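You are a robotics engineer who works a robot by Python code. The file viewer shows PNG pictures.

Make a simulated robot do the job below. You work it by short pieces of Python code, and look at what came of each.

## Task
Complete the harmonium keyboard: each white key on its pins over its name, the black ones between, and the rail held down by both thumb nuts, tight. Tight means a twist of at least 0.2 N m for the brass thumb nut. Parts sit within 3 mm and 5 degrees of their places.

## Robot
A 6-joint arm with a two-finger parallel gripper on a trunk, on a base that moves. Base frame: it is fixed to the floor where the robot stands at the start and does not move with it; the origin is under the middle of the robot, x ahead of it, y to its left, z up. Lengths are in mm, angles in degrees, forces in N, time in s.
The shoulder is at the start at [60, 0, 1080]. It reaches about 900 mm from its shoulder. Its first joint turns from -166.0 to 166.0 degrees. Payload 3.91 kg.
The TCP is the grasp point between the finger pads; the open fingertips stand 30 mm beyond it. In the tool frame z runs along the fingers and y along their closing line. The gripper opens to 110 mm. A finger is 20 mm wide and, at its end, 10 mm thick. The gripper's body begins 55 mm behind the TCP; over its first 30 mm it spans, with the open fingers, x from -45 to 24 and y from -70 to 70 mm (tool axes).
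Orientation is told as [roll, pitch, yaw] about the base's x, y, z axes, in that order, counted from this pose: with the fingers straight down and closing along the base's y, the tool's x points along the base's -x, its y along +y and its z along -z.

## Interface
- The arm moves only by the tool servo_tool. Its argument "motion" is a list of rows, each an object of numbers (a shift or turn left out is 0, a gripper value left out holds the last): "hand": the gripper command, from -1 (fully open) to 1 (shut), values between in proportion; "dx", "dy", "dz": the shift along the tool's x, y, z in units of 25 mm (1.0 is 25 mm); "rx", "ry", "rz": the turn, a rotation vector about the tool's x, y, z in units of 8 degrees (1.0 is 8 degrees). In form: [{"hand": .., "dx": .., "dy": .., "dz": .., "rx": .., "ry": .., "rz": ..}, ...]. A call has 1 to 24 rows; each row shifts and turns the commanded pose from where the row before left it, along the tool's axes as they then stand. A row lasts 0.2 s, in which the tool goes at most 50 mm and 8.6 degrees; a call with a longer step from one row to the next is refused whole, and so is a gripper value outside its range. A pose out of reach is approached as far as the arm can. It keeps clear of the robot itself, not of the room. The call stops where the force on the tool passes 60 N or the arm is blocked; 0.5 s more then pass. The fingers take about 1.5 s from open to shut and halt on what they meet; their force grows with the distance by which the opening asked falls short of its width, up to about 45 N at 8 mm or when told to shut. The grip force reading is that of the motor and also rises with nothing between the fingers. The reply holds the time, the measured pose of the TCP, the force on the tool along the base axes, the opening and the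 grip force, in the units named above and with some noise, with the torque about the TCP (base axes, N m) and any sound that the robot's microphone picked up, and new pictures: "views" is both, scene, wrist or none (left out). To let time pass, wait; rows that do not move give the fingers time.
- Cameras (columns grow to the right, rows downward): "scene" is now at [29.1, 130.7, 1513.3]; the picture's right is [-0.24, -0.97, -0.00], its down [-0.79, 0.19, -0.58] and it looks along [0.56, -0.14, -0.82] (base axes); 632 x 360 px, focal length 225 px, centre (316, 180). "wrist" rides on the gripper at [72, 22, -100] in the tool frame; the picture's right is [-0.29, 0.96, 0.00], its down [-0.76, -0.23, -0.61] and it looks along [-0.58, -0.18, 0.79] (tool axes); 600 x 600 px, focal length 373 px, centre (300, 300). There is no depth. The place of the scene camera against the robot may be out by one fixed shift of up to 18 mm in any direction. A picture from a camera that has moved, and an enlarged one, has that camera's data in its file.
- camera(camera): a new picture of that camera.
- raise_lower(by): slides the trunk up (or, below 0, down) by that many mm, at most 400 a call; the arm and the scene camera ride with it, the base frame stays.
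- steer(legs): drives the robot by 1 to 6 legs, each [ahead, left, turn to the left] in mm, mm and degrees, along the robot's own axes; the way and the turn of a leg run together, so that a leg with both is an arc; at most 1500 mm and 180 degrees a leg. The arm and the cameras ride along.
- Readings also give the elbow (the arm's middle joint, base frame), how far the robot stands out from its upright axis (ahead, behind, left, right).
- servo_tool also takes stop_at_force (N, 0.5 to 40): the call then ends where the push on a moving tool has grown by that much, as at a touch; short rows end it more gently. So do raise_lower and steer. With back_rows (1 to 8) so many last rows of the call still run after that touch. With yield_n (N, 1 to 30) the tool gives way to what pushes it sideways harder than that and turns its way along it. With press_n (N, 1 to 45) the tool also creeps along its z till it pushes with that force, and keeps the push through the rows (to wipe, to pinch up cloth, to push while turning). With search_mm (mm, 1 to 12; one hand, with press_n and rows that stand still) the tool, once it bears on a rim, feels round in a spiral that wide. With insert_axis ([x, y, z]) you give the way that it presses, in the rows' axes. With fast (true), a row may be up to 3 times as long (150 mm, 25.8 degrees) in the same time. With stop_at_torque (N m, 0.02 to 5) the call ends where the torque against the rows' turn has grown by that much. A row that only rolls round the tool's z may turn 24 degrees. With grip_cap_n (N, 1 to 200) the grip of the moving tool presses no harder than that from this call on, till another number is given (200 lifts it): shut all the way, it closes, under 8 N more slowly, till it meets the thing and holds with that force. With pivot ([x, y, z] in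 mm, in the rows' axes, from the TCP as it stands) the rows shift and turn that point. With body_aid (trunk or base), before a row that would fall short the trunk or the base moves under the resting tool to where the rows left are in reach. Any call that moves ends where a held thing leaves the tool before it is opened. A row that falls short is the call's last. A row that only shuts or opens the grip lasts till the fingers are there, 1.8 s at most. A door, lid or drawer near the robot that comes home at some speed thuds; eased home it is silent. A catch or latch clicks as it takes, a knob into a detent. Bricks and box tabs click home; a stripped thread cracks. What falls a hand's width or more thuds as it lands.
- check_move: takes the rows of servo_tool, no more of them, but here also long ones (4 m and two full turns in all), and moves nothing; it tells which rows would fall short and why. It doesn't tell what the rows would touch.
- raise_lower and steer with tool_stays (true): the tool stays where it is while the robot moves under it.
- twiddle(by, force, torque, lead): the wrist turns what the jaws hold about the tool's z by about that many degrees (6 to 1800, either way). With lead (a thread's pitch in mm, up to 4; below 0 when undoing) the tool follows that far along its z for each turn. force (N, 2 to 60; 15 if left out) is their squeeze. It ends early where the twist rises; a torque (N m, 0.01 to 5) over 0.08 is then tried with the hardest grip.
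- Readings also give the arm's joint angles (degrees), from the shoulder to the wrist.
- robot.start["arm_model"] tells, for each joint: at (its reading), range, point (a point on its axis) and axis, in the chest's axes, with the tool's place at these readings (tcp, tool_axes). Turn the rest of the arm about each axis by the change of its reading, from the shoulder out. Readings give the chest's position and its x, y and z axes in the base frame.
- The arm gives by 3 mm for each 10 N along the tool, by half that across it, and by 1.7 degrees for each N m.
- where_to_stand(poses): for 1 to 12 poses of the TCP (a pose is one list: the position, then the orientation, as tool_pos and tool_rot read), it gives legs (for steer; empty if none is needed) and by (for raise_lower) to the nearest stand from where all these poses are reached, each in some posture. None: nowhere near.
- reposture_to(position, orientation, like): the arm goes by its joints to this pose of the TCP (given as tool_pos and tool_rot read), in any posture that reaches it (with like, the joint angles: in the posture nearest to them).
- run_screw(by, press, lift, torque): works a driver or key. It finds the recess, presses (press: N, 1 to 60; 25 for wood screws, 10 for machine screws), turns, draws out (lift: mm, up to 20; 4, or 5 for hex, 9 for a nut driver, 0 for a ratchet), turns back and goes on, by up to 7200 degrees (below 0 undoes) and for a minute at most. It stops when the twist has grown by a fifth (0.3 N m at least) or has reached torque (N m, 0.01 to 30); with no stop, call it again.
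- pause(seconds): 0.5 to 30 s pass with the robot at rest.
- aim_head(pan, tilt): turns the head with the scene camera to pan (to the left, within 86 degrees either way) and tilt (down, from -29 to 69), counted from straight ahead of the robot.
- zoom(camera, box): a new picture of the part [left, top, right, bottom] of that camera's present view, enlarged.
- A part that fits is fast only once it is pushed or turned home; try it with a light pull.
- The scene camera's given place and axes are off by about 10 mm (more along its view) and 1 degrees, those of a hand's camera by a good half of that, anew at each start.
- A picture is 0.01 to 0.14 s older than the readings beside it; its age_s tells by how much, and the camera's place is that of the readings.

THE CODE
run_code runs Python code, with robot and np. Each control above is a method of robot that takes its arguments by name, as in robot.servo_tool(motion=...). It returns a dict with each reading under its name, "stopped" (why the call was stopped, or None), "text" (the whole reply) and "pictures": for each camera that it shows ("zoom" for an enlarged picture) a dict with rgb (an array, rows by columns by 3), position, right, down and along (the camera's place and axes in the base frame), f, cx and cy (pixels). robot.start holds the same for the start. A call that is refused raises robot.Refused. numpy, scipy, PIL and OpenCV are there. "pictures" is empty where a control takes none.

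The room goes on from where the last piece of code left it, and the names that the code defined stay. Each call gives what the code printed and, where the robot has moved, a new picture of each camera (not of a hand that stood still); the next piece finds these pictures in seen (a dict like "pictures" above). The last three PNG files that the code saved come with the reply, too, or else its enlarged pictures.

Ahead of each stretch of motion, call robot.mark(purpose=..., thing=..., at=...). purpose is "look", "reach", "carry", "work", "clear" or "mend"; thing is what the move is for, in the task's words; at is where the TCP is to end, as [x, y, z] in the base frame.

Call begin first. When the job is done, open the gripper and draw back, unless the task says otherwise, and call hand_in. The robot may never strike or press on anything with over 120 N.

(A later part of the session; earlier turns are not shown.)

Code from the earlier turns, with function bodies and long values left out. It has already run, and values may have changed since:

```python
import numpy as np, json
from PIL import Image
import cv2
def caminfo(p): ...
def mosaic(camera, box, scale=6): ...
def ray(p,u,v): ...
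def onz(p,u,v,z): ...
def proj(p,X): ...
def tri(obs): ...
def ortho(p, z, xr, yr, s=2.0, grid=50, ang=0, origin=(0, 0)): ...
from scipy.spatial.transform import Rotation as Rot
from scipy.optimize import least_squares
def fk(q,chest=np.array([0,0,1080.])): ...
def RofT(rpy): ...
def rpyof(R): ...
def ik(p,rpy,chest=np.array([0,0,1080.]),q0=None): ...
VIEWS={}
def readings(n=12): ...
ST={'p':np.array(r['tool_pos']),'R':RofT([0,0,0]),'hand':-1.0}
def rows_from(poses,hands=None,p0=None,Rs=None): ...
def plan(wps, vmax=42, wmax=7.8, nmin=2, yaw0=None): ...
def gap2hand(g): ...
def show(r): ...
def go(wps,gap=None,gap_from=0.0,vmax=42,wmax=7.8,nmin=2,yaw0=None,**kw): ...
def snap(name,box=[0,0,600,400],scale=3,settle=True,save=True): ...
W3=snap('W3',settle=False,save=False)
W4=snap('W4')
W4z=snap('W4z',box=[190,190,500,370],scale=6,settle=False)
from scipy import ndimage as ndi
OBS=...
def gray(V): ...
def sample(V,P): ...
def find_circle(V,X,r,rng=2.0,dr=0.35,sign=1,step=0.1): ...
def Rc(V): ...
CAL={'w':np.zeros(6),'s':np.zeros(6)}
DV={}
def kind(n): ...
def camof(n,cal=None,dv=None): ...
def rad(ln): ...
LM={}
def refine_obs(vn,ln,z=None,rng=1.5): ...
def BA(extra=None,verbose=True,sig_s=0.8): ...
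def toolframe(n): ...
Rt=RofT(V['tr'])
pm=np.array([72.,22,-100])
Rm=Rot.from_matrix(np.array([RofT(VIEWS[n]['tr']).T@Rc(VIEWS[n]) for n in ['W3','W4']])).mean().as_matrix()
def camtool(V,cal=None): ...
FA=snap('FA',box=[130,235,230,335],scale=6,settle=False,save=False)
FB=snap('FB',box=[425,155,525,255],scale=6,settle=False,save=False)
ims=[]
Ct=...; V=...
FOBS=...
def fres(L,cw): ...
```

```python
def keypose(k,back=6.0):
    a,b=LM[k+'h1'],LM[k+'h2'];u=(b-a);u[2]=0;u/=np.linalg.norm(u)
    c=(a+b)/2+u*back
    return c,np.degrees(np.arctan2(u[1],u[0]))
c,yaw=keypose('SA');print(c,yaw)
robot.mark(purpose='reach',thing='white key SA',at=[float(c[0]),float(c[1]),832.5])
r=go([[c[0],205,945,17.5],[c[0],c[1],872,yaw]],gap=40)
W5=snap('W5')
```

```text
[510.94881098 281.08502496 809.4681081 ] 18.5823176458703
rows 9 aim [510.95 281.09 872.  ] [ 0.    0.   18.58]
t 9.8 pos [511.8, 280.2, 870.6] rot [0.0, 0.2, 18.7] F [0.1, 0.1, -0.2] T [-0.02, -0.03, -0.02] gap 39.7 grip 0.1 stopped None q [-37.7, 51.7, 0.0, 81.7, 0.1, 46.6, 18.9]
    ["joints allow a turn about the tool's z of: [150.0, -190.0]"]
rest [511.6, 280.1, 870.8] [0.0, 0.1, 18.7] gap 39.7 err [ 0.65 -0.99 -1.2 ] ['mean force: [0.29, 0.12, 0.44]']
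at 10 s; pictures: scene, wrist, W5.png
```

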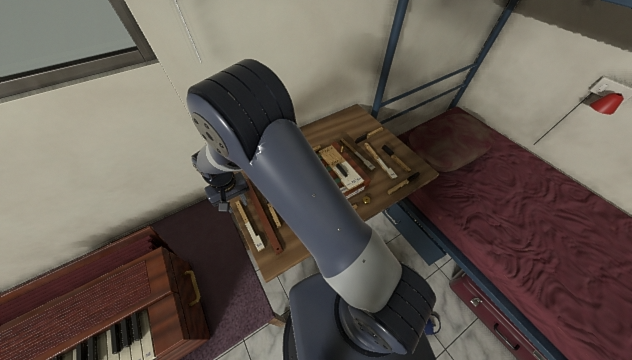

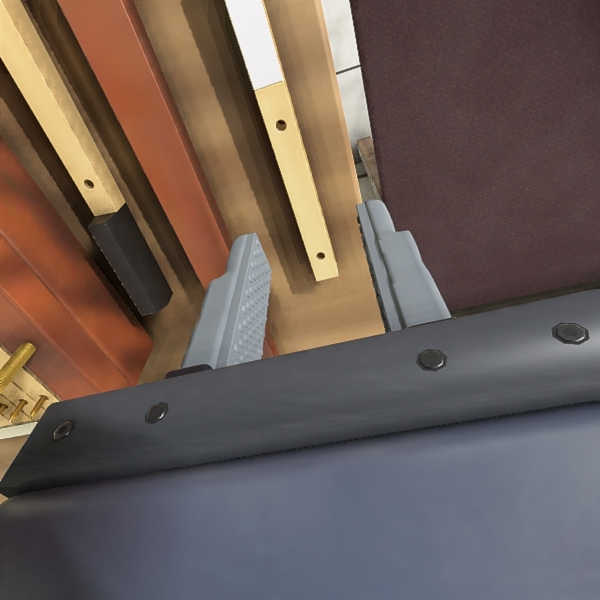

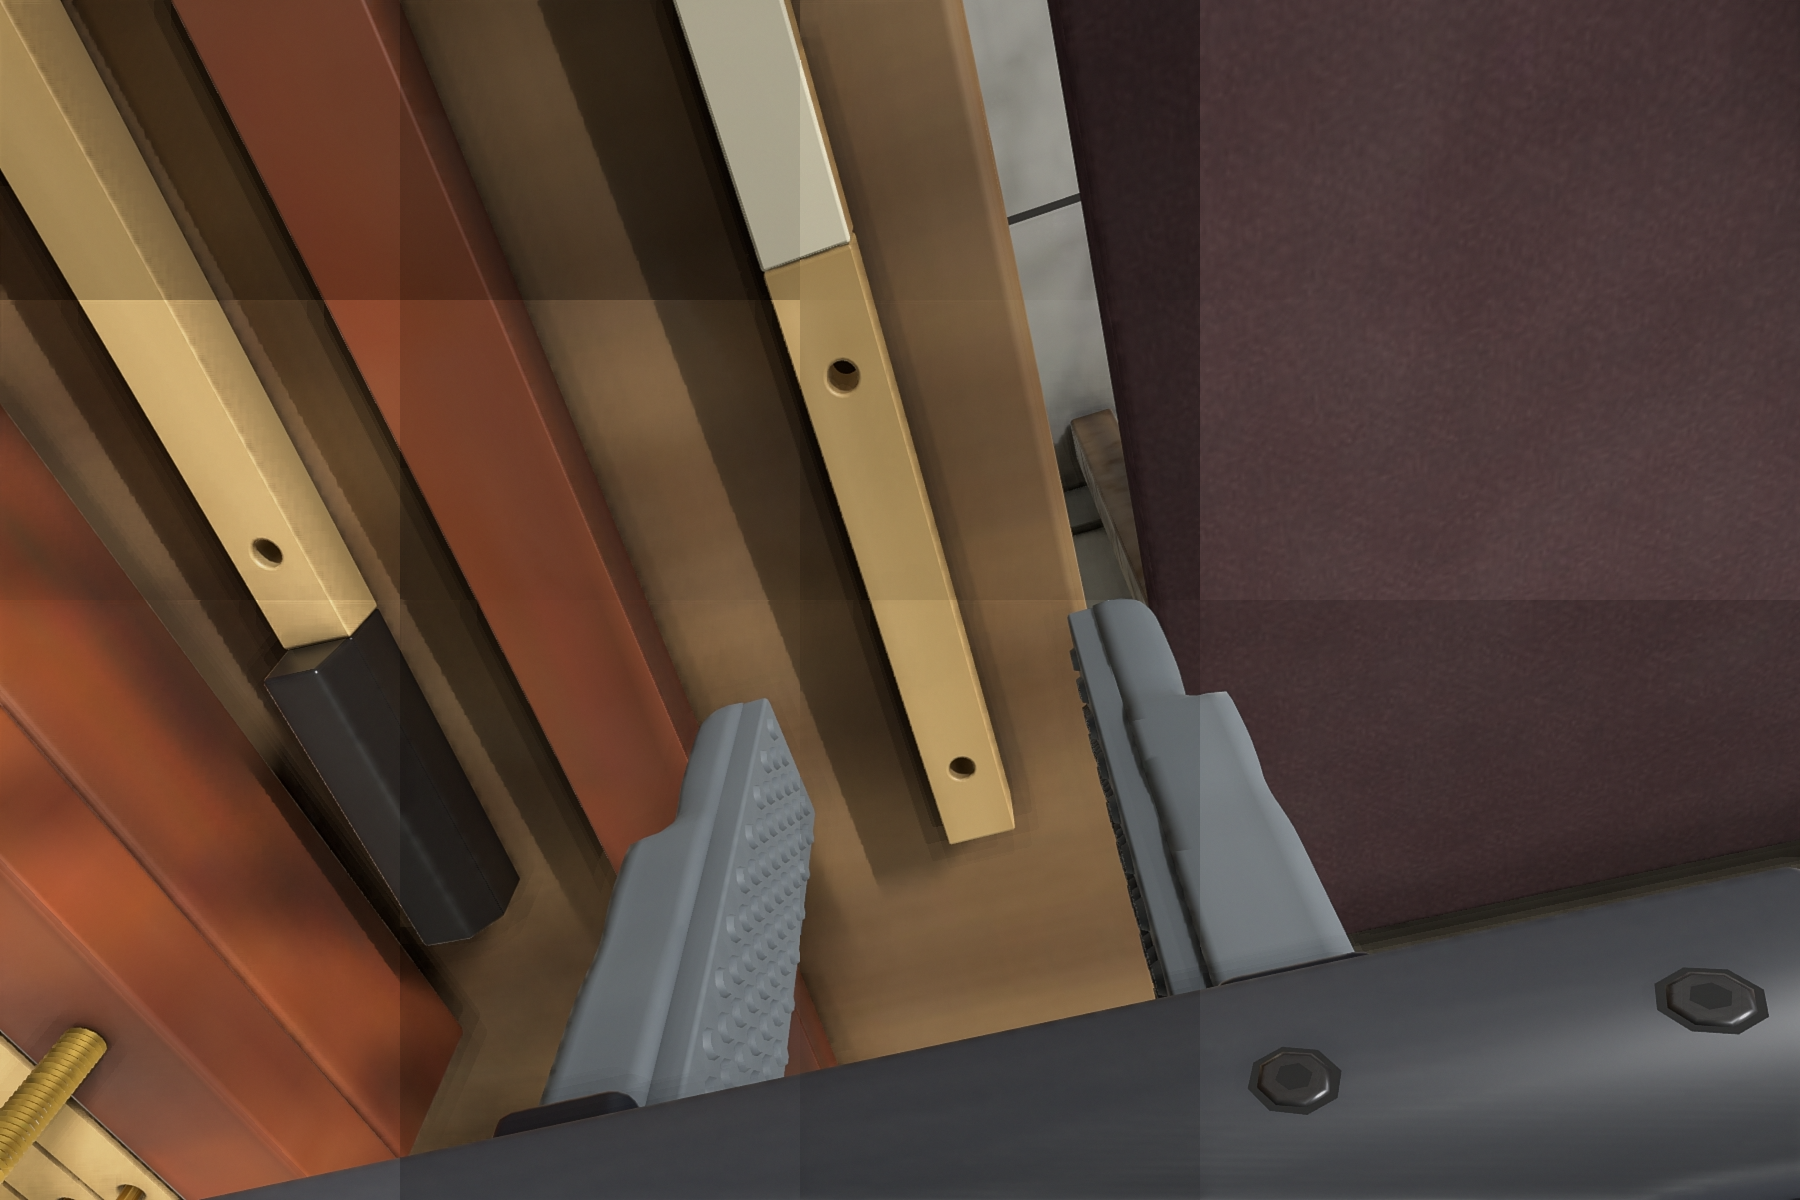

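```python
def auto_obs(vn,lns,rng=1.5,minscore=0.45):
    C=camof(vn);OBS.setdefault(vn,{})
    for ln in lns:
        uv=proj(C,LM[ln]); OBS[vn][ln]=tuple(uv); s=refine_obs(vn,ln,rng=rng)
        X=onz(C,*OBS[vn][ln],LM[ln][2])
        print(ln,'score',round(s,2),'shift',(X-LM[ln])[:2].round(2),'px',np.round(OBS[vn][ln]))
        if s<minscore: del OBS[vn][ln]
auto_obs('W5',['SAh1','SAh2','B1h1'],rng=2.5)
e=0.7
FOBS=[('FA',(10,-55-e,30),(287,114)),('FA',(-10,-55-e,30),(411,331)),('FB',(10,55+e,30),(150,144)),('FB',(-10,55+e,30),(164,421)),
('W5',(10,-19.85-e,30),(768,697)),('W5',(-10,-19.85-e,30),(816,815)),('W5',(10,19.85+e,30),(1068,614))]
BA(extra=fres)
print((fres(None,CAL['w'])*5).round(1))
print('cam in tool',camtool(W4)['position'])
for l in ['SAh1','SAh2','B1h1']: print(l,LM[l].round(2))
C=camof('W5');zt=LM['SAh1'][2]
a=onz(C,950,843,zt);b=onz(C,1014,828,zt);print('end corners',a,b,np.linalg.norm(a-b))
# black key side height: top corner (352,636), bottom corner (377,606)
a=onz(C,351,636,zt)
for h in [9,10,11,12,13]: print(h,proj(C,a-[0,0,h]).round(1))
print(onz(C,285,649,zt),a,np.linalg.norm(onz(C,285,649,zt)-a))
```

```text
SAh1 score 1.02 shift [ 0.64 -0.94] px [844. 376.]
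SAh2 score 0.98 shift [ 0.55 -0.83] px [963. 767.]
B1h1 score 0.9 shift [ 0.83 -0.73] px [268. 553.]
cal w [-4.15  4.4  -4.35 -0.38 -0.11 -0.29] sd [0.28 0.34 0.46 0.11 0.08 0.07]
cal s [-1.26 -1.31 14.18 -0.11 -0.46 -0.29] keytop z 811.51 hole dist 65.05
M0 22 rms px 0.13 max 0.47 dv [ 0.02 -0.02  0.   -0.   -0.    0.  ]
M1 22 rms px 0.11 max 0.24 dv [-0.01  0.02 -0.01  0.    0.   -0.  ]
W0 7 rms px 0.09 max 0.16 dv [-0.18  0.19 -0.03  0.05  0.05  0.03]
W3 10 rms px 0.14 max 0.25 dv [ 0.27 -0.14  0.2  -0.03 -0.07  0.01]
W4 9 rms px 0.13 max 0.24 dv [ 0.03 -0.13 -0.21 -0.02  0.01 -0.02]
W5 3 rms px 0.12 max 0.21 dv [-0.12  0.08  0.05  0.01  0.01 -0.01]
[-1.2 -2.3  2.1  0.7 -1.1 -2.4  1.1  5.8 -1.  -0.7  0.3  0.3 -1.  -0.4]
cam in tool [  72.38824481   17.78916692 -106.13491309]
SAh1 [473.86 267.96 811.54]
SAh2 [535.52 288.67 811.46]
B1h1 [501.85 181.04 811.56]
end corners [551.3833447  287.46515989 811.53964705] [547.7047378  298.66434483 811.53964705] 11.787870548282722
9 [372.3 612.7]
10 [374.6 610.3]
11 [376.8 607.8]
12 [379.  605.4]
13 [381.2 603. ]
[517.68990071 178.88214642 811.53964705] [515.05458855 190.03081587 811.53964705] 11.455902438011506
at 10 s; pictures: none, as the robot has not moved
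```

```python
def vis_pose(n):
    C=camof(n);Ct=camtool(VIEWS[n])
    Rw=np.stack([C['right'],C['down'],C['along']],1);Rl=np.stack([Ct['right'],Ct['down'],Ct['along']],1)
    R=Rw@Rl.T; return C['position']-R@Ct['position'],R
for n in ['W3','W4','W5']:
    p,R=vis_pose(n);print(n,p.round(2),rpyof(R).round(2),VIEWS[n]['tp'],VIEWS[n]['tr'])
def offs(n):
    p,R=vis_pose(n); d=ST['p']-p; dy=(rpyof(ST['R'])[2]-rpyof(R)[2]+180)%360-180
    print('cmd-vis',d.round(2),round(dy,2)); return d,dy
d,dy=offs('W5')
c,yaw=keypose('SA');print(c,yaw)
KT=811.5
t=np.array([c[0],c[1],KT-7+30])+d
r=go([[*t,yaw+dy]],gap=26,vmax=22)
```

```text
W3 [ 454.08 -148.89 1075.09] [-0.08 -0.13  6.25] [ 453.9 -148.7 1074.8] [ 0.  -0.1  6.2]
W4 [509.66  11.53 991.11] [ 0.02 -0.03 14.04] [509.9  10.8 990.3] [ 0.   0.  14.1]
W5 [510.52 281.64 871.26] [ 0.14 -0.05 18.82] [511.6 280.1 870.8] [ 0.   0.1 18.7]
cmd-vis [ 0.43 -0.56  0.74] -0.24
[510.3767487  280.22714846 811.50212121] 18.574849715610327
rows 2 aim [510.8  279.67 835.24] [ 0.    0.   18.34]
t 11.2 pos [508.7, 278.1, 834.2] rot [0.0, 0.2, 18.7] F [-1.2, 0.3, 0.3] T [-0.02, 0.0, -0.02] gap 25.6 grip 0.0 stopped None q [-37.6, 55.9, 0.0, 81.9, 0.1, 42.2, 18.8]
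    ["joints allow a turn about the tool's z of: [150.0, -190.0]"]
at 11 s; pictures: scene, wrist
```

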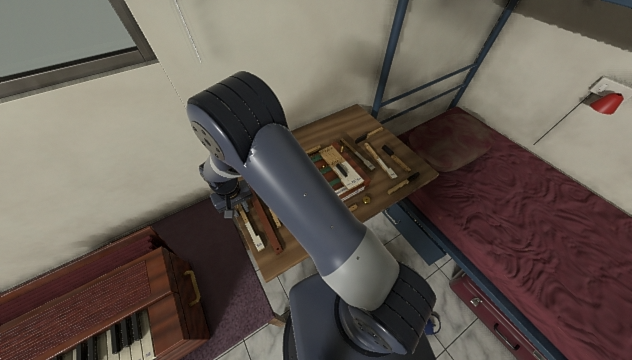

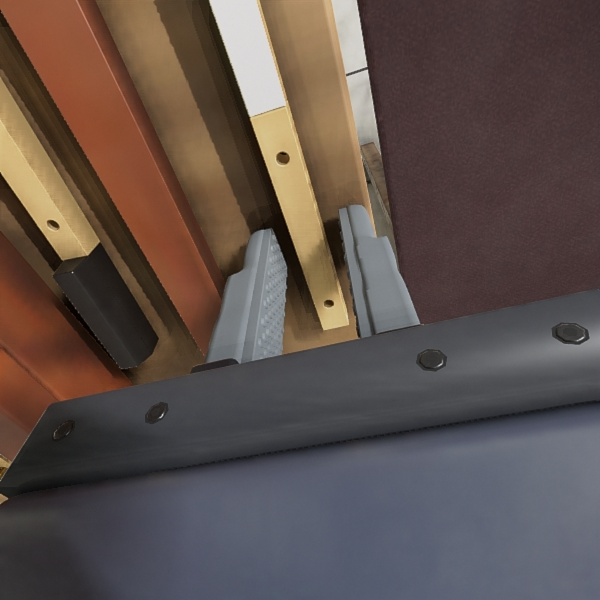

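```python
W6=snap('W6',box=[150,0,450,400])
auto_obs('W6',['SAh1','SAh2'],rng=2.5)
Ct=camtool(W6)
for l in OBS['W6']: print(l,'in tool',onz(Ct,*OBS['W6'][l],23.0).round(2))
```

```text
rest [509.2, 278.0, 834.5] [0.0, 0.2, 18.1] gap 25.6 err [-1.6  -1.67 -0.74] ['mean force: [-0.2, 0.13, 0.37]']
SAh1 score 0.93 shift [ 1.67 -0.76] px [398. 470.]
SAh2 score 0.89 shift [ 2.17 -0.77] px [539. 907.]
SAh1 in tool [37.06  0.22 23.  ]
SAh2 in tool [-28.1    0.35  23.  ]
at 12 s; pictures: scene, wrist, W6.png
```

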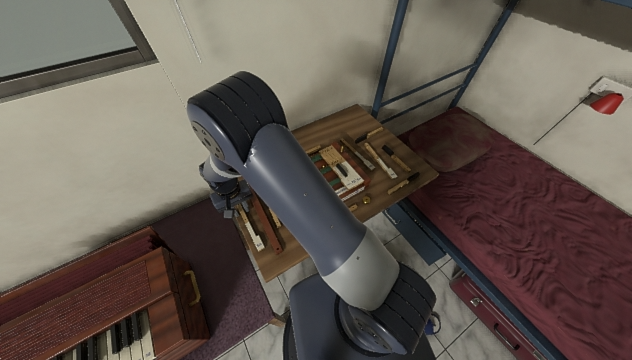

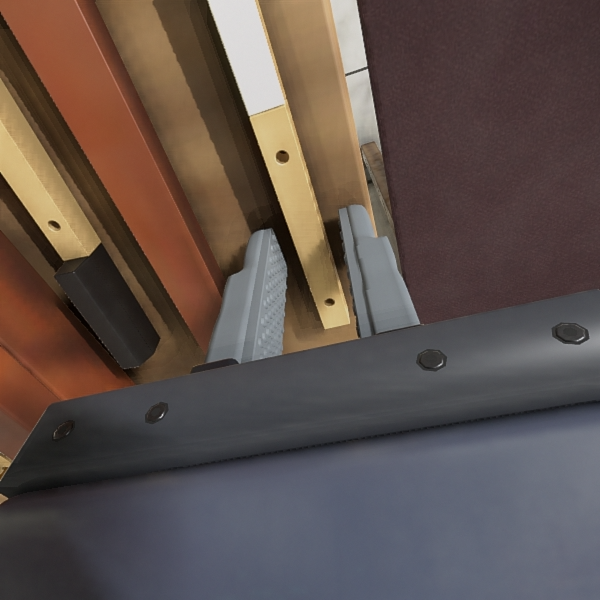

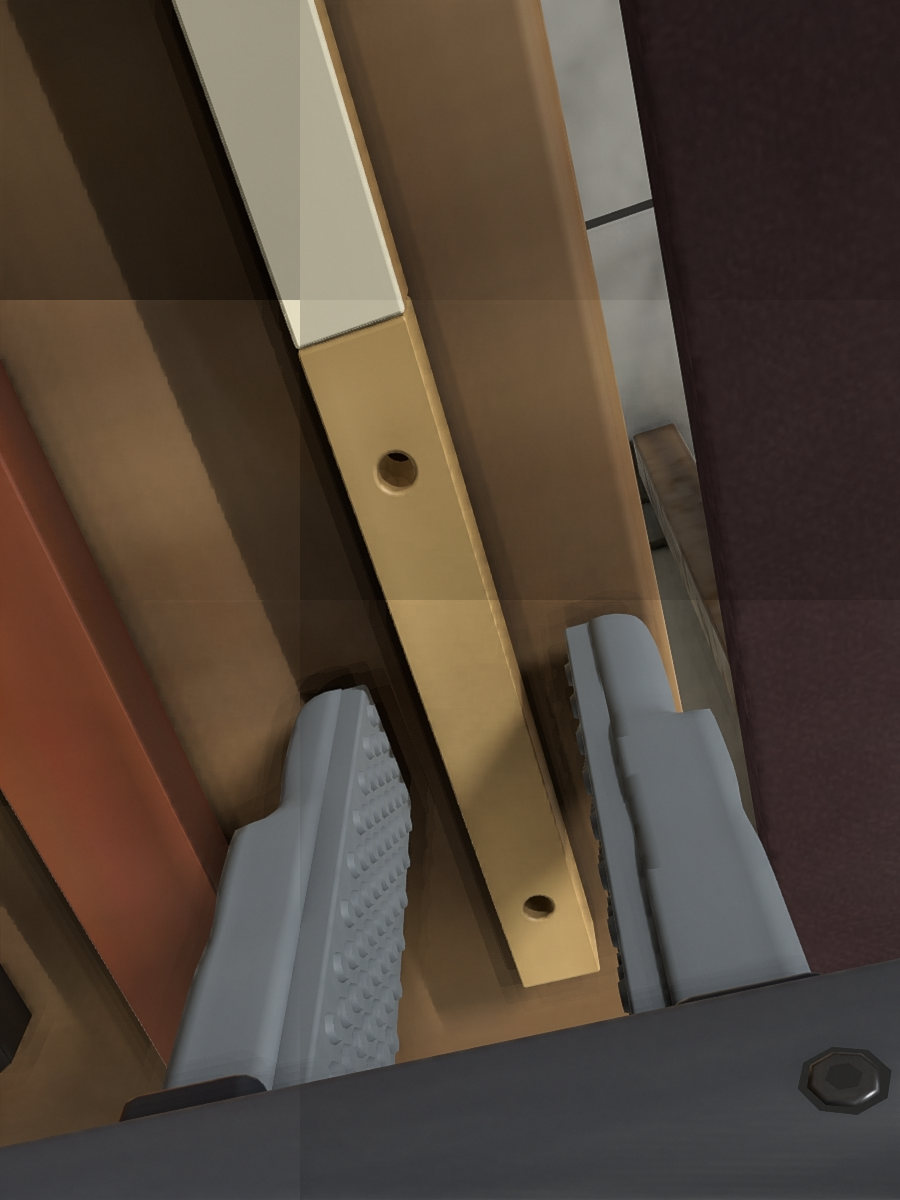

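```python
def grip(gap=0,**kw):
    ST['hand']=gap2hand(gap)
    r=robot.servo_tool(motion=[{'hand':ST['hand']}],**kw); ST['last']=r; show(r); return r
robot.mark(purpose='carry',thing='white key SA',at=[620,45,880])
r=grip(0,grip_cap_n=30)
W7=snap('W7',box=[150,0,450,400],settle=False)
def held(n,guess=((37,0),(-28,0)),z=23.0,rng=2.5,r=2.0):
    Ct=camtool(VIEWS[n]);out=[]
    for g in guess:
        X,s=find_circle(Ct,[g[0],g[1],z],r,rng=rng);out.append(X);print('held hole',X.round(2),round(s,2))
    return out
h=held('W7')
```

```text
t 12.8 pos [509.3, 280.0, 834.8] rot [-0.1, 0.3, 18.1] F [0.5, -0.9, 2.9] T [-0.04, 0.01, 0.0] gap 11.1 grip 29.2 stopped None q [-37.6, 56.0, 0.0, 81.6, 0.0, 42.7, 19.4]
    ['mean force: [-0.13, 0.42, 1.06]', "joints allow a turn about the tool's z of: [150.0, -190.0]"]
held hole [3.774e+01 3.000e-02 2.300e+01] 0.96
held hole [-26.1    0.65  23.  ] 0.21
at 13 s; pictures: scene, wrist, W7.png
```

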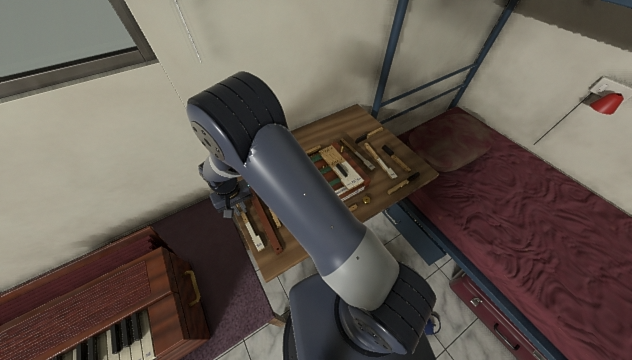

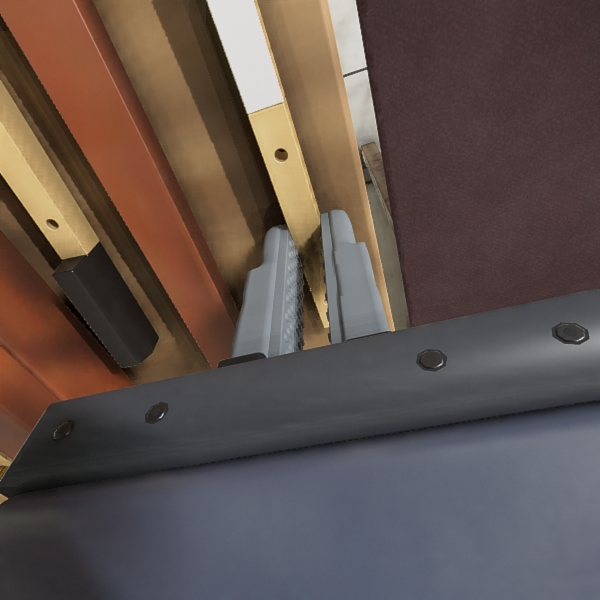

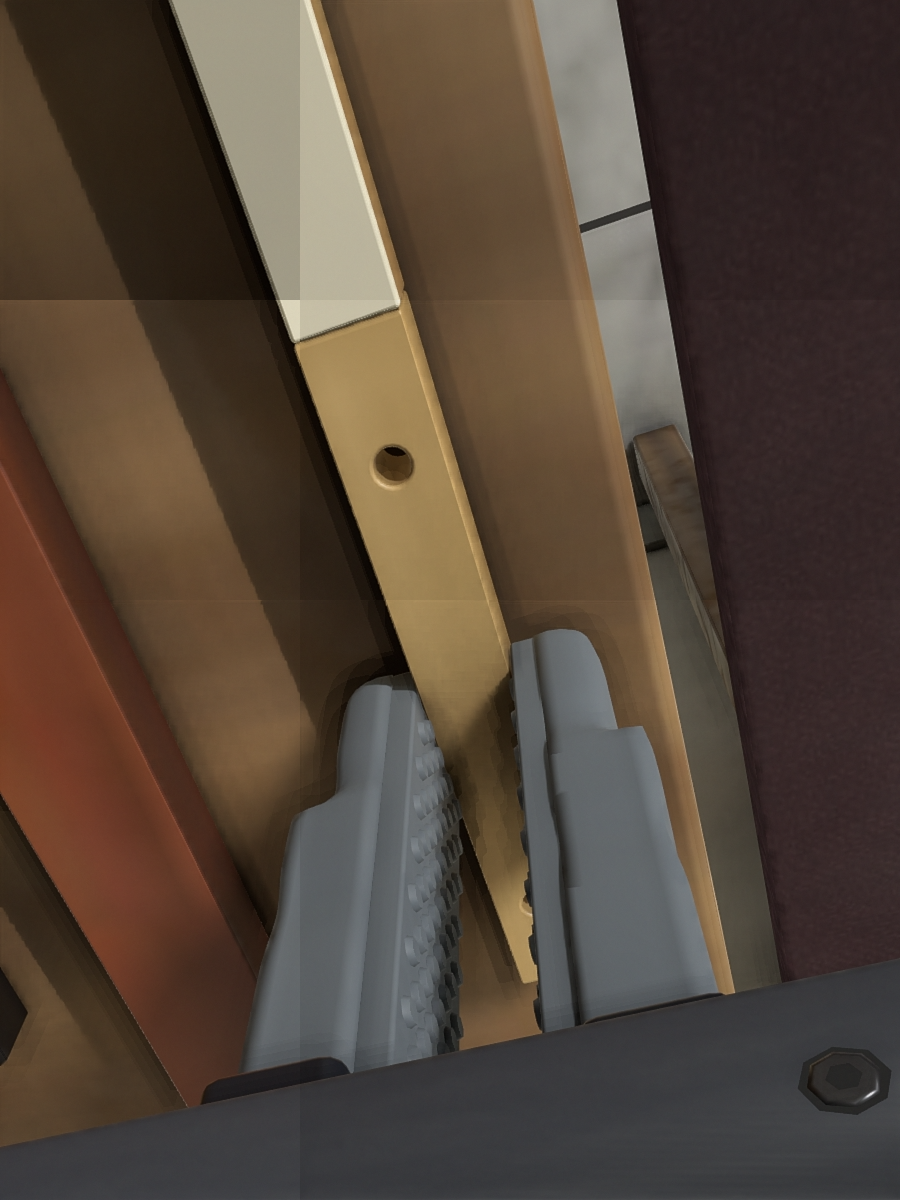

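```python
def crop(V,box,s=3,name=None,marks=None):
    l,t,r,b=box; im=cv2.resize(V['rgb'][t:b,l:r],None,fx=s,fy=s,interpolation=cv2.INTER_CUBIC); im=np.ascontiguousarray(im)
    if marks is not None:
        for u in marks: cv2.drawMarker(im,(int(round((u[0]-l)*s-0.5)),int(round((u[1]-t)*s-0.5))),(0,255,255),0,9,1)
    if name: Image.fromarray(im).save(name)
    return im
_=crop(W3,(1080,680,1520,1000),4,'c.png')
```

```text
at 13 s; pictures: c.png
```

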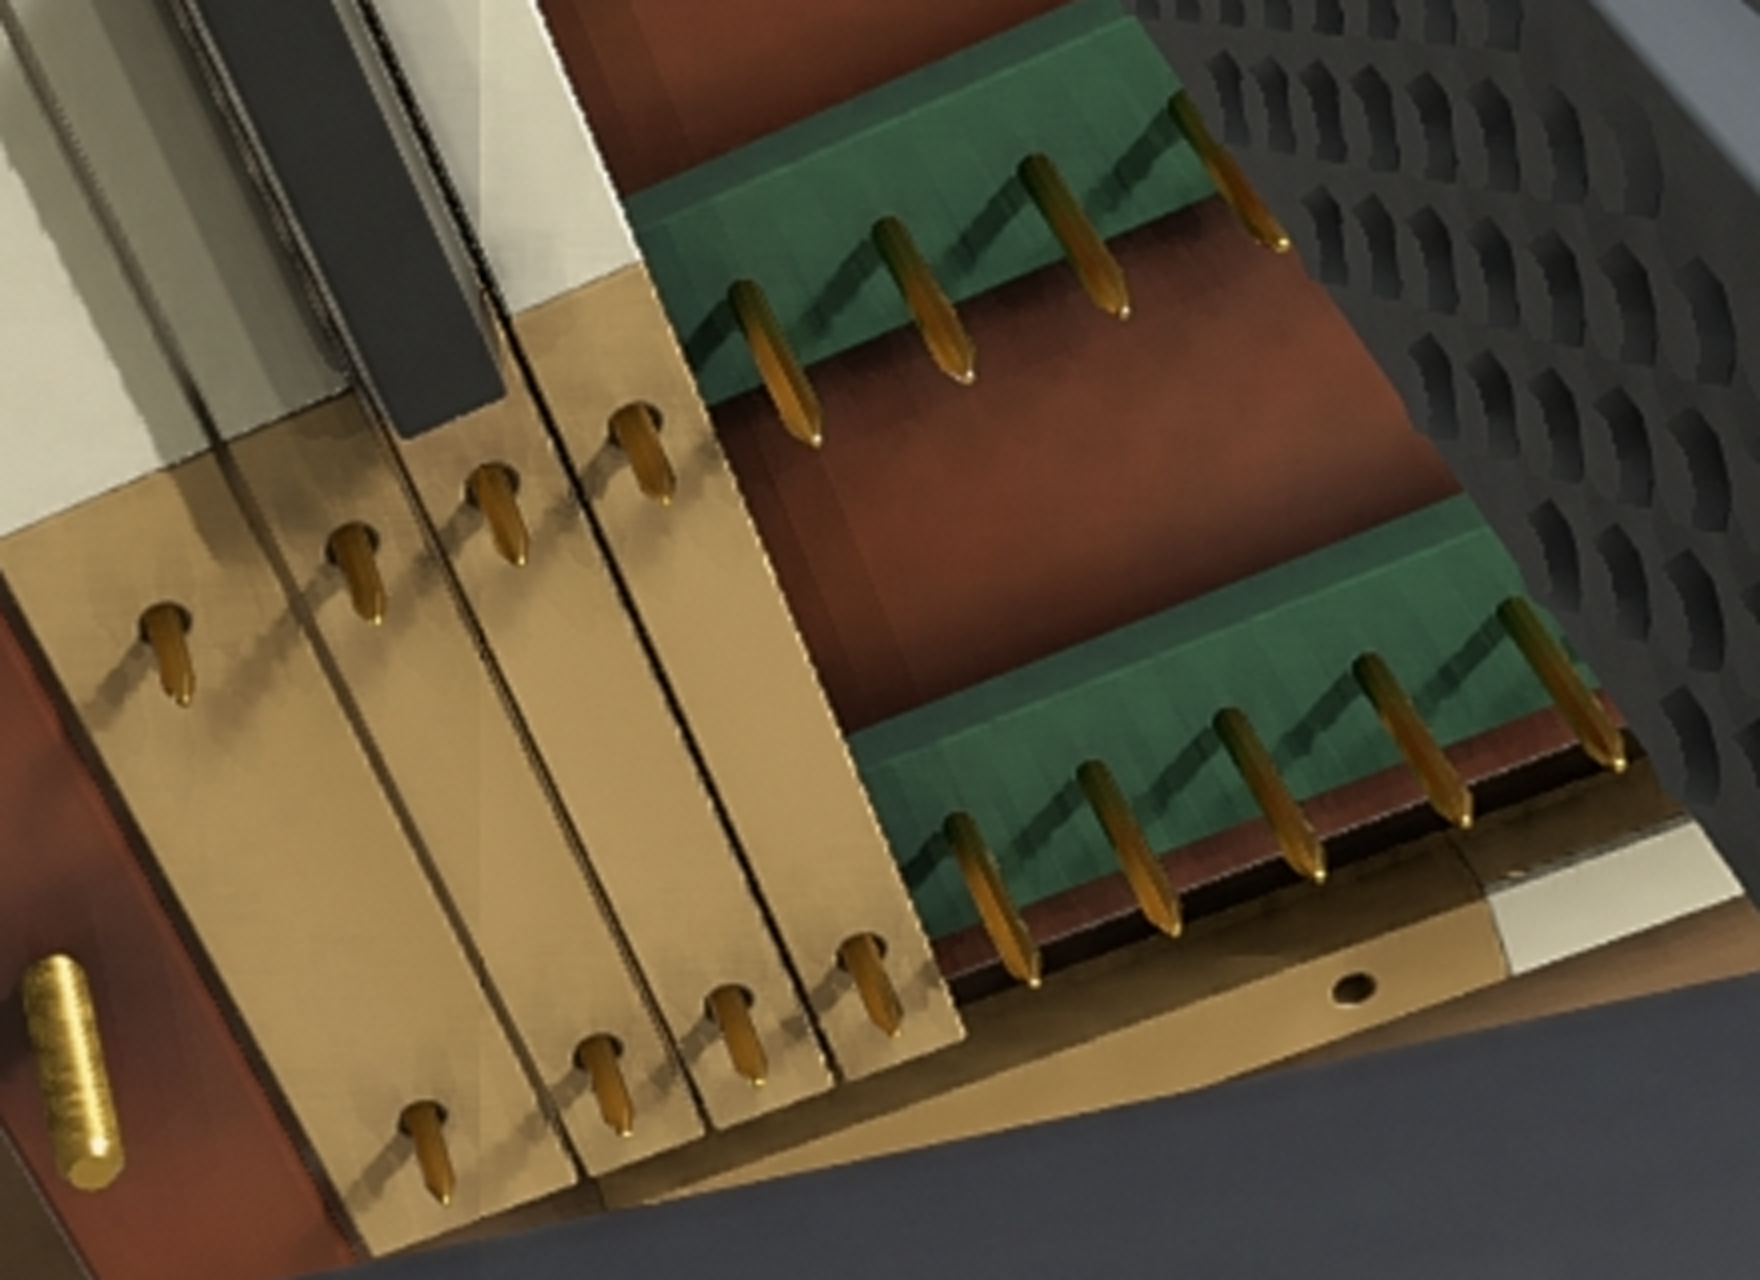

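```python
def tip(V,uv,w=4):
    g=V['rgb'].astype(np.float32); g=g[...,0]*0.3+g[...,1]*0.5+g[...,2]*0.2
    u,v=int(uv[0]),int(uv[1]); m=w+8
    P=g[max(v-m,0):v+m+1,max(u-m,0):u+m+1]
    if P.shape!=(2*m+1,2*m+1): return None,0
    s=V['f']/2240
    D=ndi.gaussian_filter(P,1.3*s+0.2)-ndi.gaussian_filter(P,3.5*s+0.4)
    Dc=D[8:-8,8:-8]; j,i=np.unravel_index(np.argmax(Dc),Dc.shape); j+=8;i+=8
    du=0.5*(D[j,i-1]-D[j,i+1])/(D[j,i-1]-2*D[j,i]+D[j,i+1]-1e-9); dv=0.5*(D[j-1,i]-D[j+1,i])/(D[j-1,i]-2*D[j,i]+D[j+1,i]-1e-9)
    return (u-m+i+np.clip(du,-.5,.5)+0.5,v-m+j+np.clip(dv,-.5,.5)+0.5),float(D[j,i])
p3={'F19':(186,700),'F18':(377,618),'F17':(521,559),'F16':(666,499),'F15':(816,440),'F14':(968,377),'F13':(1124,312),'F12':(1282,244),
'K19':(445,1198),'K18':(627,1130),'K17':(759,1080),'K16':(894,1030),'K15':(1034,981),'K14':(1175,930),'K13':(1319,877),'K12':(1466,822),'K11':(1619,766)}
for l,(a,b) in p3.items():
    uv,s=tip(W3,(1080+a/4,680+b/4),2); OBS['W3'][l]=uv
p4={'F15':(216,575),'F14':(305,548),'F13':(397,518),'F12':(491,487),'F11':(590,456),'F10':(693,422),'F9':(798,388),'F8':(906,353),'F7':(1016,317),'F6':(1127,280),'F5':(1236,245),'F4':(1349,208),'F3':(1465,171),'F16':(128,605),
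'K15':(433,925),'K14':(513,903),'K13':(598,880),'K12':(682,856),'K11':(770,831),'K10':(862,805),'K9':(956,779),'K8':(1052,752),'K7':(1150,725),'K6':(1247,695),'K5':(1344,668),'K4':(1442,642),'K3':(1544,613),'K2':(1647,584),'K1':(1750,557),'K16':(354,948),'K17':(276,968),'K18':(198,990),'K19':(93,1019)}
OBS['W4z']={}
for l,uv in p4.items():
    uv2,s=tip(W4z,uv,4); OBS['W4z'][l]=uv2
import inspect
src_note='prior widened'
def BA(extra=None,verbose=True,sig_s=0.8):
    names=sorted({l for v in OBS for l in OBS[v]})
    ispin=lambda l: l[0] in 'FK' and l[1:].isdigit()
    names=[l for l in names if ispin(l) or len({VIEWS[v].get('grp',v) for v in OBS if l in OBS[v]})>=2]
    for l in names:
        if l not in LM:
            o=[(camof(v),*OBS[v][l]) for v in OBS if l in OBS[v]]
            LM[l]=tri(o)[0] if len(o)>1 else onz(*o[0],860)
    grps=sorted({VIEWS[v].get('grp',v) for v in OBS})
    li={l:i for i,l in enumerate(names)}; gi={g:i for i,g in enumerate(grps)}
    x0=np.r_[CAL['w'],CAL['s'],np.concatenate([DV.get(g,np.zeros(6)) for g in grps]),np.concatenate([LM[l] for l in names])]
    data={v:([li[l] for l in OBS[v] if l in li],np.array([OBS[v][l] for l in OBS[v] if l in li])) for v in OBS}
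    pins=[li[l] for l in names if ispin(l)]
    prs=[(li[l],li['K'+l[1:]]) for l in names if ispin(l) and l[0]=='F' and 'K'+l[1:] in li]
    def f(x,parts=False):
        cw,cs=x[:6],x[6:12]; dv=x[12:12+6*len(grps)].reshape(-1,6); X=x[12+6*len(grps):].reshape(-1,3)
        res=[cw[:3]/5,cw[3:]/0.7,cs[:3]/12,cs[3:]/1.2,(dv[:,:3]/0.8).ravel(),(dv[:,3:]/0.08).ravel()]; pr={}
        for v in OBS:
            idx,uv=data[v]
            if not idx: continue
            C=camof(v,cw if kind(v)=='w' else cs,dv[gi[VIEWS[v].get('grp',v)]])
            e=proj(C,X[idx])-uv; pr[v]=e
            sg=0.4 if kind(v)=='s' else 0.5*VIEWS[v]['f']/1120
            res.append((e/sg).ravel())
        L={l:X[i] for l,i in li.items()}
        kz=[L[l][2] for l in L if l[-2:] in('h1','h2') and l[:2] in('SA','RE','GA','MA','PA','B1','B2','B3','B4')]
        res.append((np.array(kz)-np.mean(kz))/0.1)
        ds=[np.linalg.norm(L[l]-L[l[:-1]+'2']) for l in L if l.endswith('h1') and l[:-1]+'2' in L]
        res.append((np.array(ds)-65)/0.1)
        res.append((X[pins,2]-X[pins,2].mean())/0.1)
        res.append(np.array([np.linalg.norm(X[a]-X[b])-65 for a,b in prs])/0.15)
        if extra: res.append(extra(L,cw))
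        if parts: return pr,np.mean(kz),np.mean(ds)
        return np.concatenate(res)
    s=least_squares(f,x0,loss='soft_l1',f_scale=2.0,x_scale='jac',max_nfev=25); x=s.x
    CAL['w'],CAL['s']=x[:6].copy(),x[6:12].copy()
    for g in grps: DV[g]=x[12+6*gi[g]:18+6*gi[g]].copy()
    for l in names: LM[l]=x[12+6*len(grps):].reshape(-1,3)[li[l]].copy()
    pr,kz,ds=f(x,True)
    cov=np.linalg.pinv(s.jac.T@s.jac); sd=np.sqrt(np.diag(cov))
    print('cal w',CAL['w'].round(2),'sd',sd[:6].round(2));print('cal s',CAL['s'].round(2),'keytop z',round(kz,2),'hole dist',round(ds,2))
    if verbose:
        for v in pr: print(v,len(pr[v]),'rms px',np.sqrt((pr[v]**2).mean()).round(2),'max',np.abs(pr[v]).max().round(2),'dv',DV[VIEWS[v].get('grp',v)].round(2))
BA(extra=fres)
def kbframe():
    ds=[LM['K%d'%i]-LM['F%d'%i] for i in range(20) if 'K%d'%i in LM and 'F%d'%i in LM]
    P=np.array([LM['F%d'%i][:2] for i in range(20) if 'F%d'%i in LM]); Q=np.array([LM['K%d'%i][:2] for i in range(20) if 'K%d'%i in LM])
    w=np.linalg.svd(np.r_[P-P.mean(0),Q-Q.mean(0)])[2][0]; w*=np.sign(w[1])
    a=np.degrees(np.arctan2(-w[0],w[1])); d=np.mean(ds,0)
    print('kb yaw by rows',a,'by pairs',np.degrees(np.arctan2(d[1],d[0])))
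    return a
KA=kbframe();U=np.array([np.cos(np.radians(KA)),np.sin(np.radians(KA)),0]);Vv=np.array([-U[1],U[0],0])
for i in range(20):
    print(i,*[((LM[s+str(i)]@U).round(2),(LM[s+str(i)]@Vv).round(2),LM[s+str(i)][2].round(2)) if s+str(i) in LM else None for s in 'FK'])
```

```text
cal w [-4.02  4.42 -3.92 -0.37 -0.11 -0.24] sd [0.3  0.32 0.48 0.1  0.09 0.08]
cal s [-1.3  -1.32 14.2  -0.12 -0.46 -0.26] keytop z 811.27 hole dist 64.99
M0 22 rms px 0.25 max 0.78 dv [0.05 0.01 0.02 0.   0.   0.  ]
M1 22 rms px 0.23 max 0.68 dv [ 0.01  0.06 -0.01  0.01  0.   -0.  ]
W0 7 rms px 0.14 max 0.32 dv [-0.27  0.27 -0.39  0.04  0.05  0.03]
W3 27 rms px 0.88 max 2.8 dv [ 0.51 -0.42 -0.44 -0.06 -0.07 -0.07]
W4 9 rms px 1.25 max 3.25 dv [ 0.1   0.2  -0.17 -0.    0.02 -0.02]
W5 3 rms px 0.24 max 0.38 dv [-0.13  0.1   0.06  0.01 -0.    0.02]
W6 2 rms px 0.17 max 0.24 dv [-1.43  0.76 -0.68  0.01  0.03  0.06]
W4z 33 rms px 1.73 max 4.12 dv [ 0.1   0.2  -0.17 -0.    0.02 -0.02]
kb yaw by rows 18.1476796531489 by pairs 18.338124660698906
0 None None
1 None (np.float64(617.94), np.float64(-55.03), np.float64(865.6))
2 None (np.float64(617.85), np.float64(-67.88), np.float64(865.62))
3 (np.float64(552.08), np.float64(-80.91), np.float64(865.61)) (np.float64(617.4), np.float64(-80.74), np.float64(865.7))
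4 (np.float64(552.0), np.float64(-93.72), np.float64(865.62)) (np.float64(617.35), np.float64(-93.52), np.float64(865.7))
5 (np.float64(552.02), np.float64(-106.54), np.float64(865.61)) (np.float64(617.33), np.float64(-106.32), np.float64(865.73))
6 (np.float64(552.04), np.float64(-119.37), np.float64(865.62)) (np.float64(617.37), np.float64(-119.1), np.float64(865.74))
7 (np.float64(552.06), np.float64(-132.5), np.float64(865.71)) (np.float64(617.41), np.float64(-132.23), np.float64(865.74))
8 (np.float64(551.93), np.float64(-145.88), np.float64(865.74)) (np.float64(617.32), np.float64(-145.61), np.float64(865.71))
9 (np.float64(551.97), np.float64(-159.32), np.float64(865.68)) (np.float64(617.31), np.float64(-159.01), np.float64(865.73))
10 (np.float64(552.01), np.float64(-172.78), np.float64(865.64)) (np.float64(617.32), np.float64(-172.42), np.float64(865.71))
11 (np.float64(552.49), np.float64(-186.43), np.float64(864.75)) (np.float64(617.5), np.float64(-185.82), np.float64(865.76))
12 (np.float64(551.9), np.float64(-199.06), np.float64(865.66)) (np.float64(617.24), np.float64(-198.84), np.float64(865.8))
13 (np.float64(551.89), np.float64(-211.82), np.float64(865.67)) (np.float64(617.14), np.float64(-211.52), np.float64(865.82))
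14 (np.float64(551.93), np.float64(-224.57), np.float64(865.67)) (np.float64(617.21), np.float64(-224.27), np.float64(865.85))
15 (np.float64(551.89), np.float64(-237.29), np.float64(865.7)) (np.float64(617.15), np.float64(-236.95), np.float64(865.84))
16 (np.float64(551.91), np.float64(-250.09), np.float64(865.72)) (np.float64(617.13), np.float64(-249.57), np.float64(866.01))
17 (np.float64(552.69), np.float64(-262.48), np.float64(865.32)) (np.float64(617.78), np.float64(-262.55), np.float64(865.68))
18 (np.float64(552.71), np.float64(-275.3), np.float64(865.35)) (np.float64(617.81), np.float64(-275.32), np.float64(865.69))
19 (np.float64(551.46), np.float64(-292.22), np.float64(865.9)) (np.float64(617.81), np.float64(-292.78), np.float64(865.68))
at 13 s; pictures: none, as the robot has not moved
```

```python
BA(extra=fres,verbose=False);BA(extra=fres,verbose=False);BA(extra=fres)
for v in ['W3','W4','W4z']:
    C=camof(v)
    print(v,{l:tuple((proj(C,LM[l])-OBS[v][l]).round(1).tolist()) for l in OBS[v]})
KA=kbframe();U=np.array([np.cos(np.radians(KA)),np.sin(np.radians(KA)),0]);Vv=np.array([-U[1],U[0],0])
def kbprint():
  for i in range(20):
    print(i,*[np.array([LM[s+str(i)]@U,LM[s+str(i)]@Vv,LM[s+str(i)][2]]).round(2) if s+str(i) in LM else None for s in 'FK'])
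kbprint()
```

```text
cal w [-3.98  4.47 -4.34 -0.35 -0.17 -0.24] sd [0.28 0.28 0.46 0.08 0.08 0.08]
cal s [-1.75 -1.75 14.85 -0.12 -0.41 -0.23] keytop z 811.85 hole dist 65.0
cal w [-3.98  4.47 -4.34 -0.35 -0.17 -0.24] sd [0.28 0.28 0.46 0.08 0.08 0.08]
cal s [-1.75 -1.75 14.85 -0.12 -0.41 -0.23] keytop z 811.85 hole dist 65.0
cal w [-3.98  4.47 -4.34 -0.35 -0.17 -0.24] sd [0.28 0.28 0.46 0.08 0.08 0.08]
cal s [-1.75 -1.75 14.85 -0.12 -0.41 -0.23] keytop z 811.85 hole dist 65.0
M0 22 rms px 0.12 max 0.49 dv [ 0.11 -0.05  0.04  0.    0.    0.  ]
M1 22 rms px 0.09 max 0.23 dv [-0.07  0.05 -0.08 -0.   -0.   -0.  ]
W0 7 rms px 0.04 max 0.08 dv [-0.35  0.62  0.    0.05  0.03  0.03]
W3 27 rms px 0.14 max 0.46 dv [ 0.65 -0.24  0.49 -0.02 -0.02  0.02]
W4 9 rms px 0.11 max 0.24 dv [ 0.18 -0.28 -0.34 -0.04 -0.01 -0.02]
W5 3 rms px 0.12 max 0.18 dv [ 0.3  -0.31  0.39  0.   -0.02 -0.06]
W6 2 rms px 0.09 max 0.14 dv [-0.88  0.25 -0.49  0.    0.03  0.03]
W4z 33 rms px 0.17 max 0.5 dv [ 0.18 -0.28 -0.34 -0.04 -0.01 -0.02]
W3 {'PAh2': (-0.2, -0.2), 'PAh1': (0.1, -0.0), 'N2': (-0.1, 0.1), 'B4h2': (-0.1, 0.2), 'B4h1': (0.1, 0.1), 'B3h2': (-0.1, -0.2), 'MAh1': (0.1, 0.1), 'MAh2': (0.2, 0.1), 'REh1': (-0.1, 0.1), 'GAh1': (-0.2, 0.0), 'F19': (0.1, 0.2), 'F18': (0.0, 0.0), 'F17': (-0.0, -0.0), 'F16': (0.2, -0.1), 'F15': (0.0, -0.1), 'F14': (-0.1, 0.0), 'F13': (-0.1, -0.0), 'F12': (-0.0, 0.3), 'K19': (0.2, -0.1), 'K18': (0.1, -0.2), 'K17': (0.1, 0.1), 'K16': (-0.4, -0.5), 'K15': (0.1, -0.2), 'K14': (-0.0, 0.1), 'K13': (0.0, 0.3), 'K12': (0.1, 0.2), 'K11': (0.0, 0.2)}
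W4 {'PAh2': (-0.1, 0.2), 'N2': (0.1, -0.1), 'MAh1': (-0.1, -0.1), 'MAh2': (-0.1, -0.1), 'B1h1': (-0.1, 0.1), 'B1h2': (0.1, -0.0), 'GAh1': (0.1, -0.1), 'B2h2': (-0.0, 0.2), 'B2h1': (0.1, -0.0)}
W4z {'F15': (-0.1, 0.3), 'F14': (0.2, 0.1), 'F13': (0.2, -0.0), 'F12': (0.1, -0.2), 'F11': (0.0, 0.1), 'F10': (-0.0, -0.1), 'F9': (-0.0, -0.0), 'F8': (0.0, 0.1), 'F7': (0.0, 0.1), 'F6': (-0.0, -0.0), 'F5': (-0.0, -0.1), 'F4': (0.0, 0.0), 'F3': (-0.0, -0.0), 'F16': (-0.2, 0.3), 'K15': (-0.1, 0.3), 'K14': (-0.0, -0.3), 'K13': (-0.0, -0.4), 'K12': (-0.1, -0.5), 'K11': (-0.1, -0.4), 'K10': (0.0, 0.1), 'K9': (0.0, 0.1), 'K8': (-0.0, -0.1), 'K7': (-0.0, -0.1), 'K6': (0.0, 0.0), 'K5': (0.0, 0.1), 'K4': (-0.0, -0.0), 'K3': (0.0, 0.0), 'K2': (-0.0, -0.0), 'K1': (-0.0, -0.0), 'K16': (0.4, 0.4), 'K17': (-0.1, -0.1), 'K18': (-0.1, 0.4), 'K19': (-0.4, -0.1)}
kb yaw by rows 18.245883472833132 by pairs 18.27871349086976
0 None None
1 None [613.77 -58.23 869.71]
2 None [613.79 -70.83 869.71]
3 [548.78 -83.42 869.71] [613.77 -83.39 869.7 ]
4 [548.77 -95.99 869.71] [613.78 -95.96 869.71]
5 [ 548.78 -108.58  869.71] [ 613.76 -108.54  869.7 ]
6 [ 548.78 -121.15  869.71] [ 613.77 -121.11  869.7 ]
7 [ 548.81 -134.04  869.7 ] [ 613.82 -134.03  869.71]
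8 [ 548.82 -147.24  869.7 ] [ 613.83 -147.22  869.71]
9 [ 548.87 -160.46  869.71] [ 613.86 -160.42  869.7 ]
10 [ 548.87 -173.69  869.71] [ 613.86 -173.63  869.7 ]
11 [ 548.88 -186.88  869.7 ] [ 613.89 -186.84  869.71]
12 [ 548.8  -199.72  869.7 ] [ 613.84 -199.72  869.72]
13 [ 548.83 -212.31  869.72] [ 613.82 -212.27  869.71]
14 [ 548.86 -224.9   869.71] [ 613.89 -224.88  869.72]
15 [ 548.81 -237.46  869.7 ] [ 613.81 -237.41  869.7 ]
16 [ 548.85 -250.1   869.69] [ 613.88 -249.91  869.73]
17 [ 548.77 -262.51  869.71] [ 613.76 -262.46  869.7 ]
18 [ 548.82 -275.18  869.7 ] [ 613.83 -275.09  869.7 ]
19 [ 548.62 -292.21  869.69] [ 613.67 -292.33  869.71]
at 13 s; pictures: none, as the robot has not moved
```

```python
def kb(X): X=np.asarray(X); return np.array([X@U,X@Vv,X[2]])
def fromkb(u,v,z): return u*U+v*Vv+np.array([0,0,z])
C3,C4z,C4,C1,C0=camof('W3'),camof('W4z'),camof('W4'),camof('M1'),camof('M0')
for a,b in [((966,1036),(438,950)),((585,1177),(222,1007)),((641,262),(127,448))]:
    X,e=tri([(C3,1080+a[0]/4,680+a[1]/4),(C4z,*b)]);print(kb(X).round(2),e)
# right stud top, and base
X,e=tri([(C3,1080+93/4,680+1167/4),(C1,852,311),(C0,793,268)]);print('stud R',kb(X).round(1),e)
print('stud L',kb(onz(C1,430,511,X[2])).round(1))
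# black key top back corner
X,e=tri([(C3,1728,551),(C4,1192,625)]);print('black top',kb(X).round(1),e)
# front corners of the white keys
X,e=tri([(C3,1143,445),(C4,403,365)]);print('white front',kb(X).round(1),e)
Image.fromarray(ortho(C1,860,(400,660),(-330,-10),s=4,grid=20,ang=KA)).save('o1.png')
```

```text
[ 628.51 -244.38  858.17] [0.19, 0.19]
[ 629.35 -281.46  856.92] [0.02, 0.02]
[ 534.27 -244.51  857.38] [0.03, 0.03]
stud R [ 581.5 -316.6  883.9] [0.12, 0.24, 0.22]
stud L [580.9 -27.  883.9]
black top [ 532.6 -104.1  869.3] [0.9, 0.9]
white front [ 429.6 -237.7  856.7] [0.18, 0.18]
at 13 s; pictures: o1.png
```

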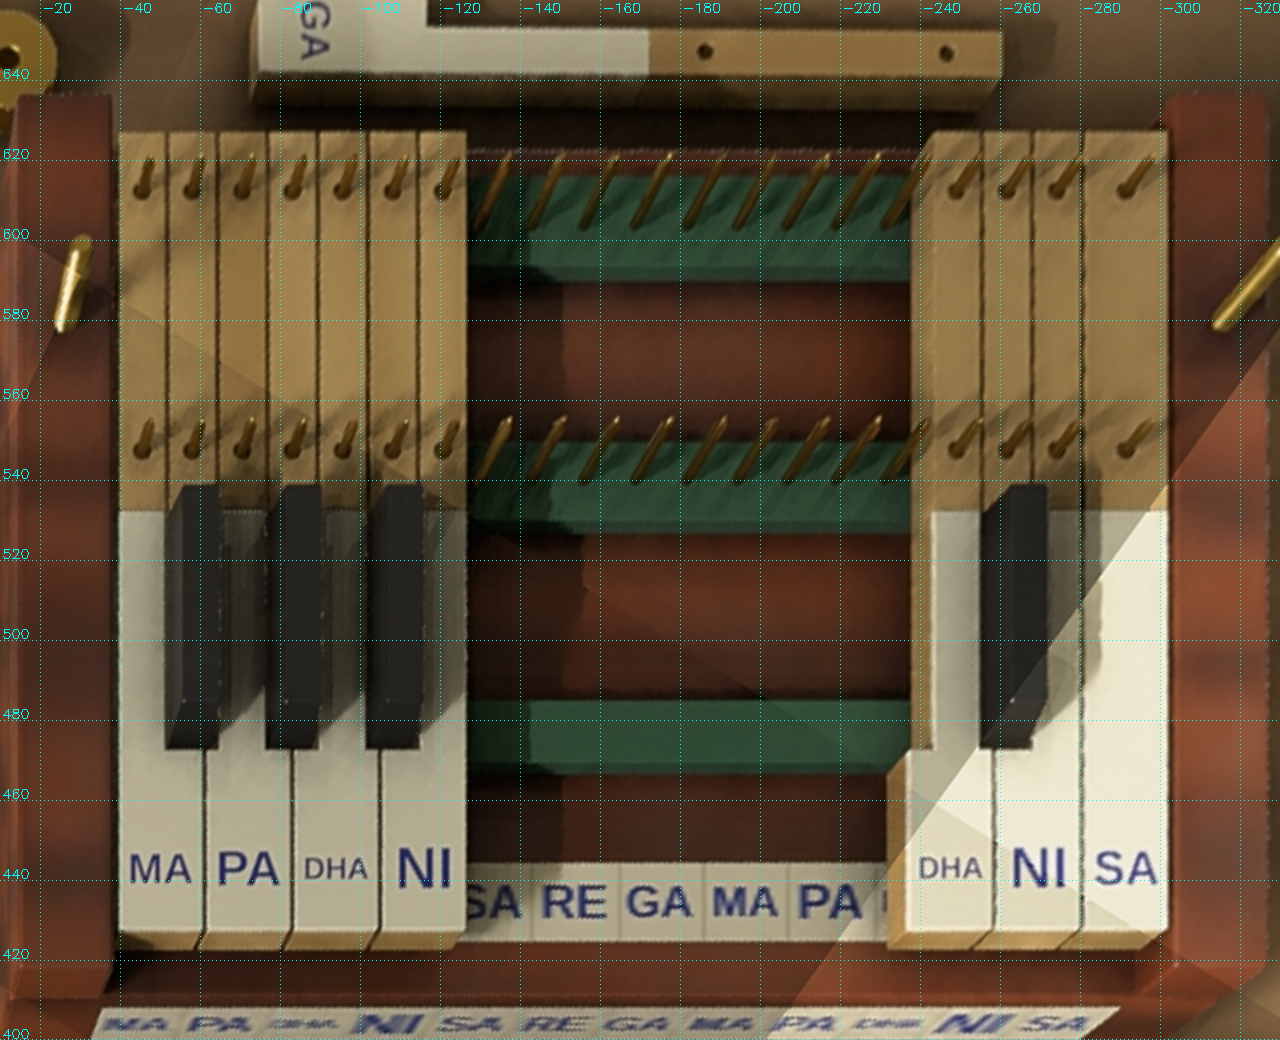

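```python
PV={7:-134.04,8:-147.23,9:-160.44,10:-173.66,11:-186.86,12:-199.72,13:-212.3,14:-224.89,15:-237.44}
def pinpos(i): return LM['F%d'%i],LM['K%d'%i]
F,K=pinpos(7)
t=F+U*37.7; t[2]=911
p0=ST['p'].copy(); k0=kb(p0)
robot.mark(purpose='carry',thing='white key SA',at=[float(t[0]),float(t[1]),889])
r=go([[p0[0]+1,p0[1]-1,p0[2]+35,18.3],[*fromkb(k0[0]+8,45,925),18.3],[*fromkb(584,-70,940),KA],[*(t+[0,0,8]),KA],[*t,KA]],vmax=36)
W8=snap('W8')
```

```text
rows 11 aim [598.99  56.33 911.  ] [ 0.    0.   18.25]
t 15.5 pos [598.7, 57.2, 909.9] rot [-0.2, -0.1, 18.3] F [-0.5, -0.3, -0.3] T [-0.03, -0.04, -0.01] gap 11.1 grip 28.5 stopped None q [-9.2, 46.3, 0.0, 83.4, -0.2, 50.1, -9.0]
    ["joints allow a turn about the tool's z of: [180.0, -160.0]"]
rest [598.7, 57.3, 910.1] [-0.1, 0.0, 18.3] gap 11.1 err [-0.29  0.97 -0.9 ] ['mean force: [0.0, -0.54, -0.43]']
at 16 s; pictures: scene, wrist, W8.png
```

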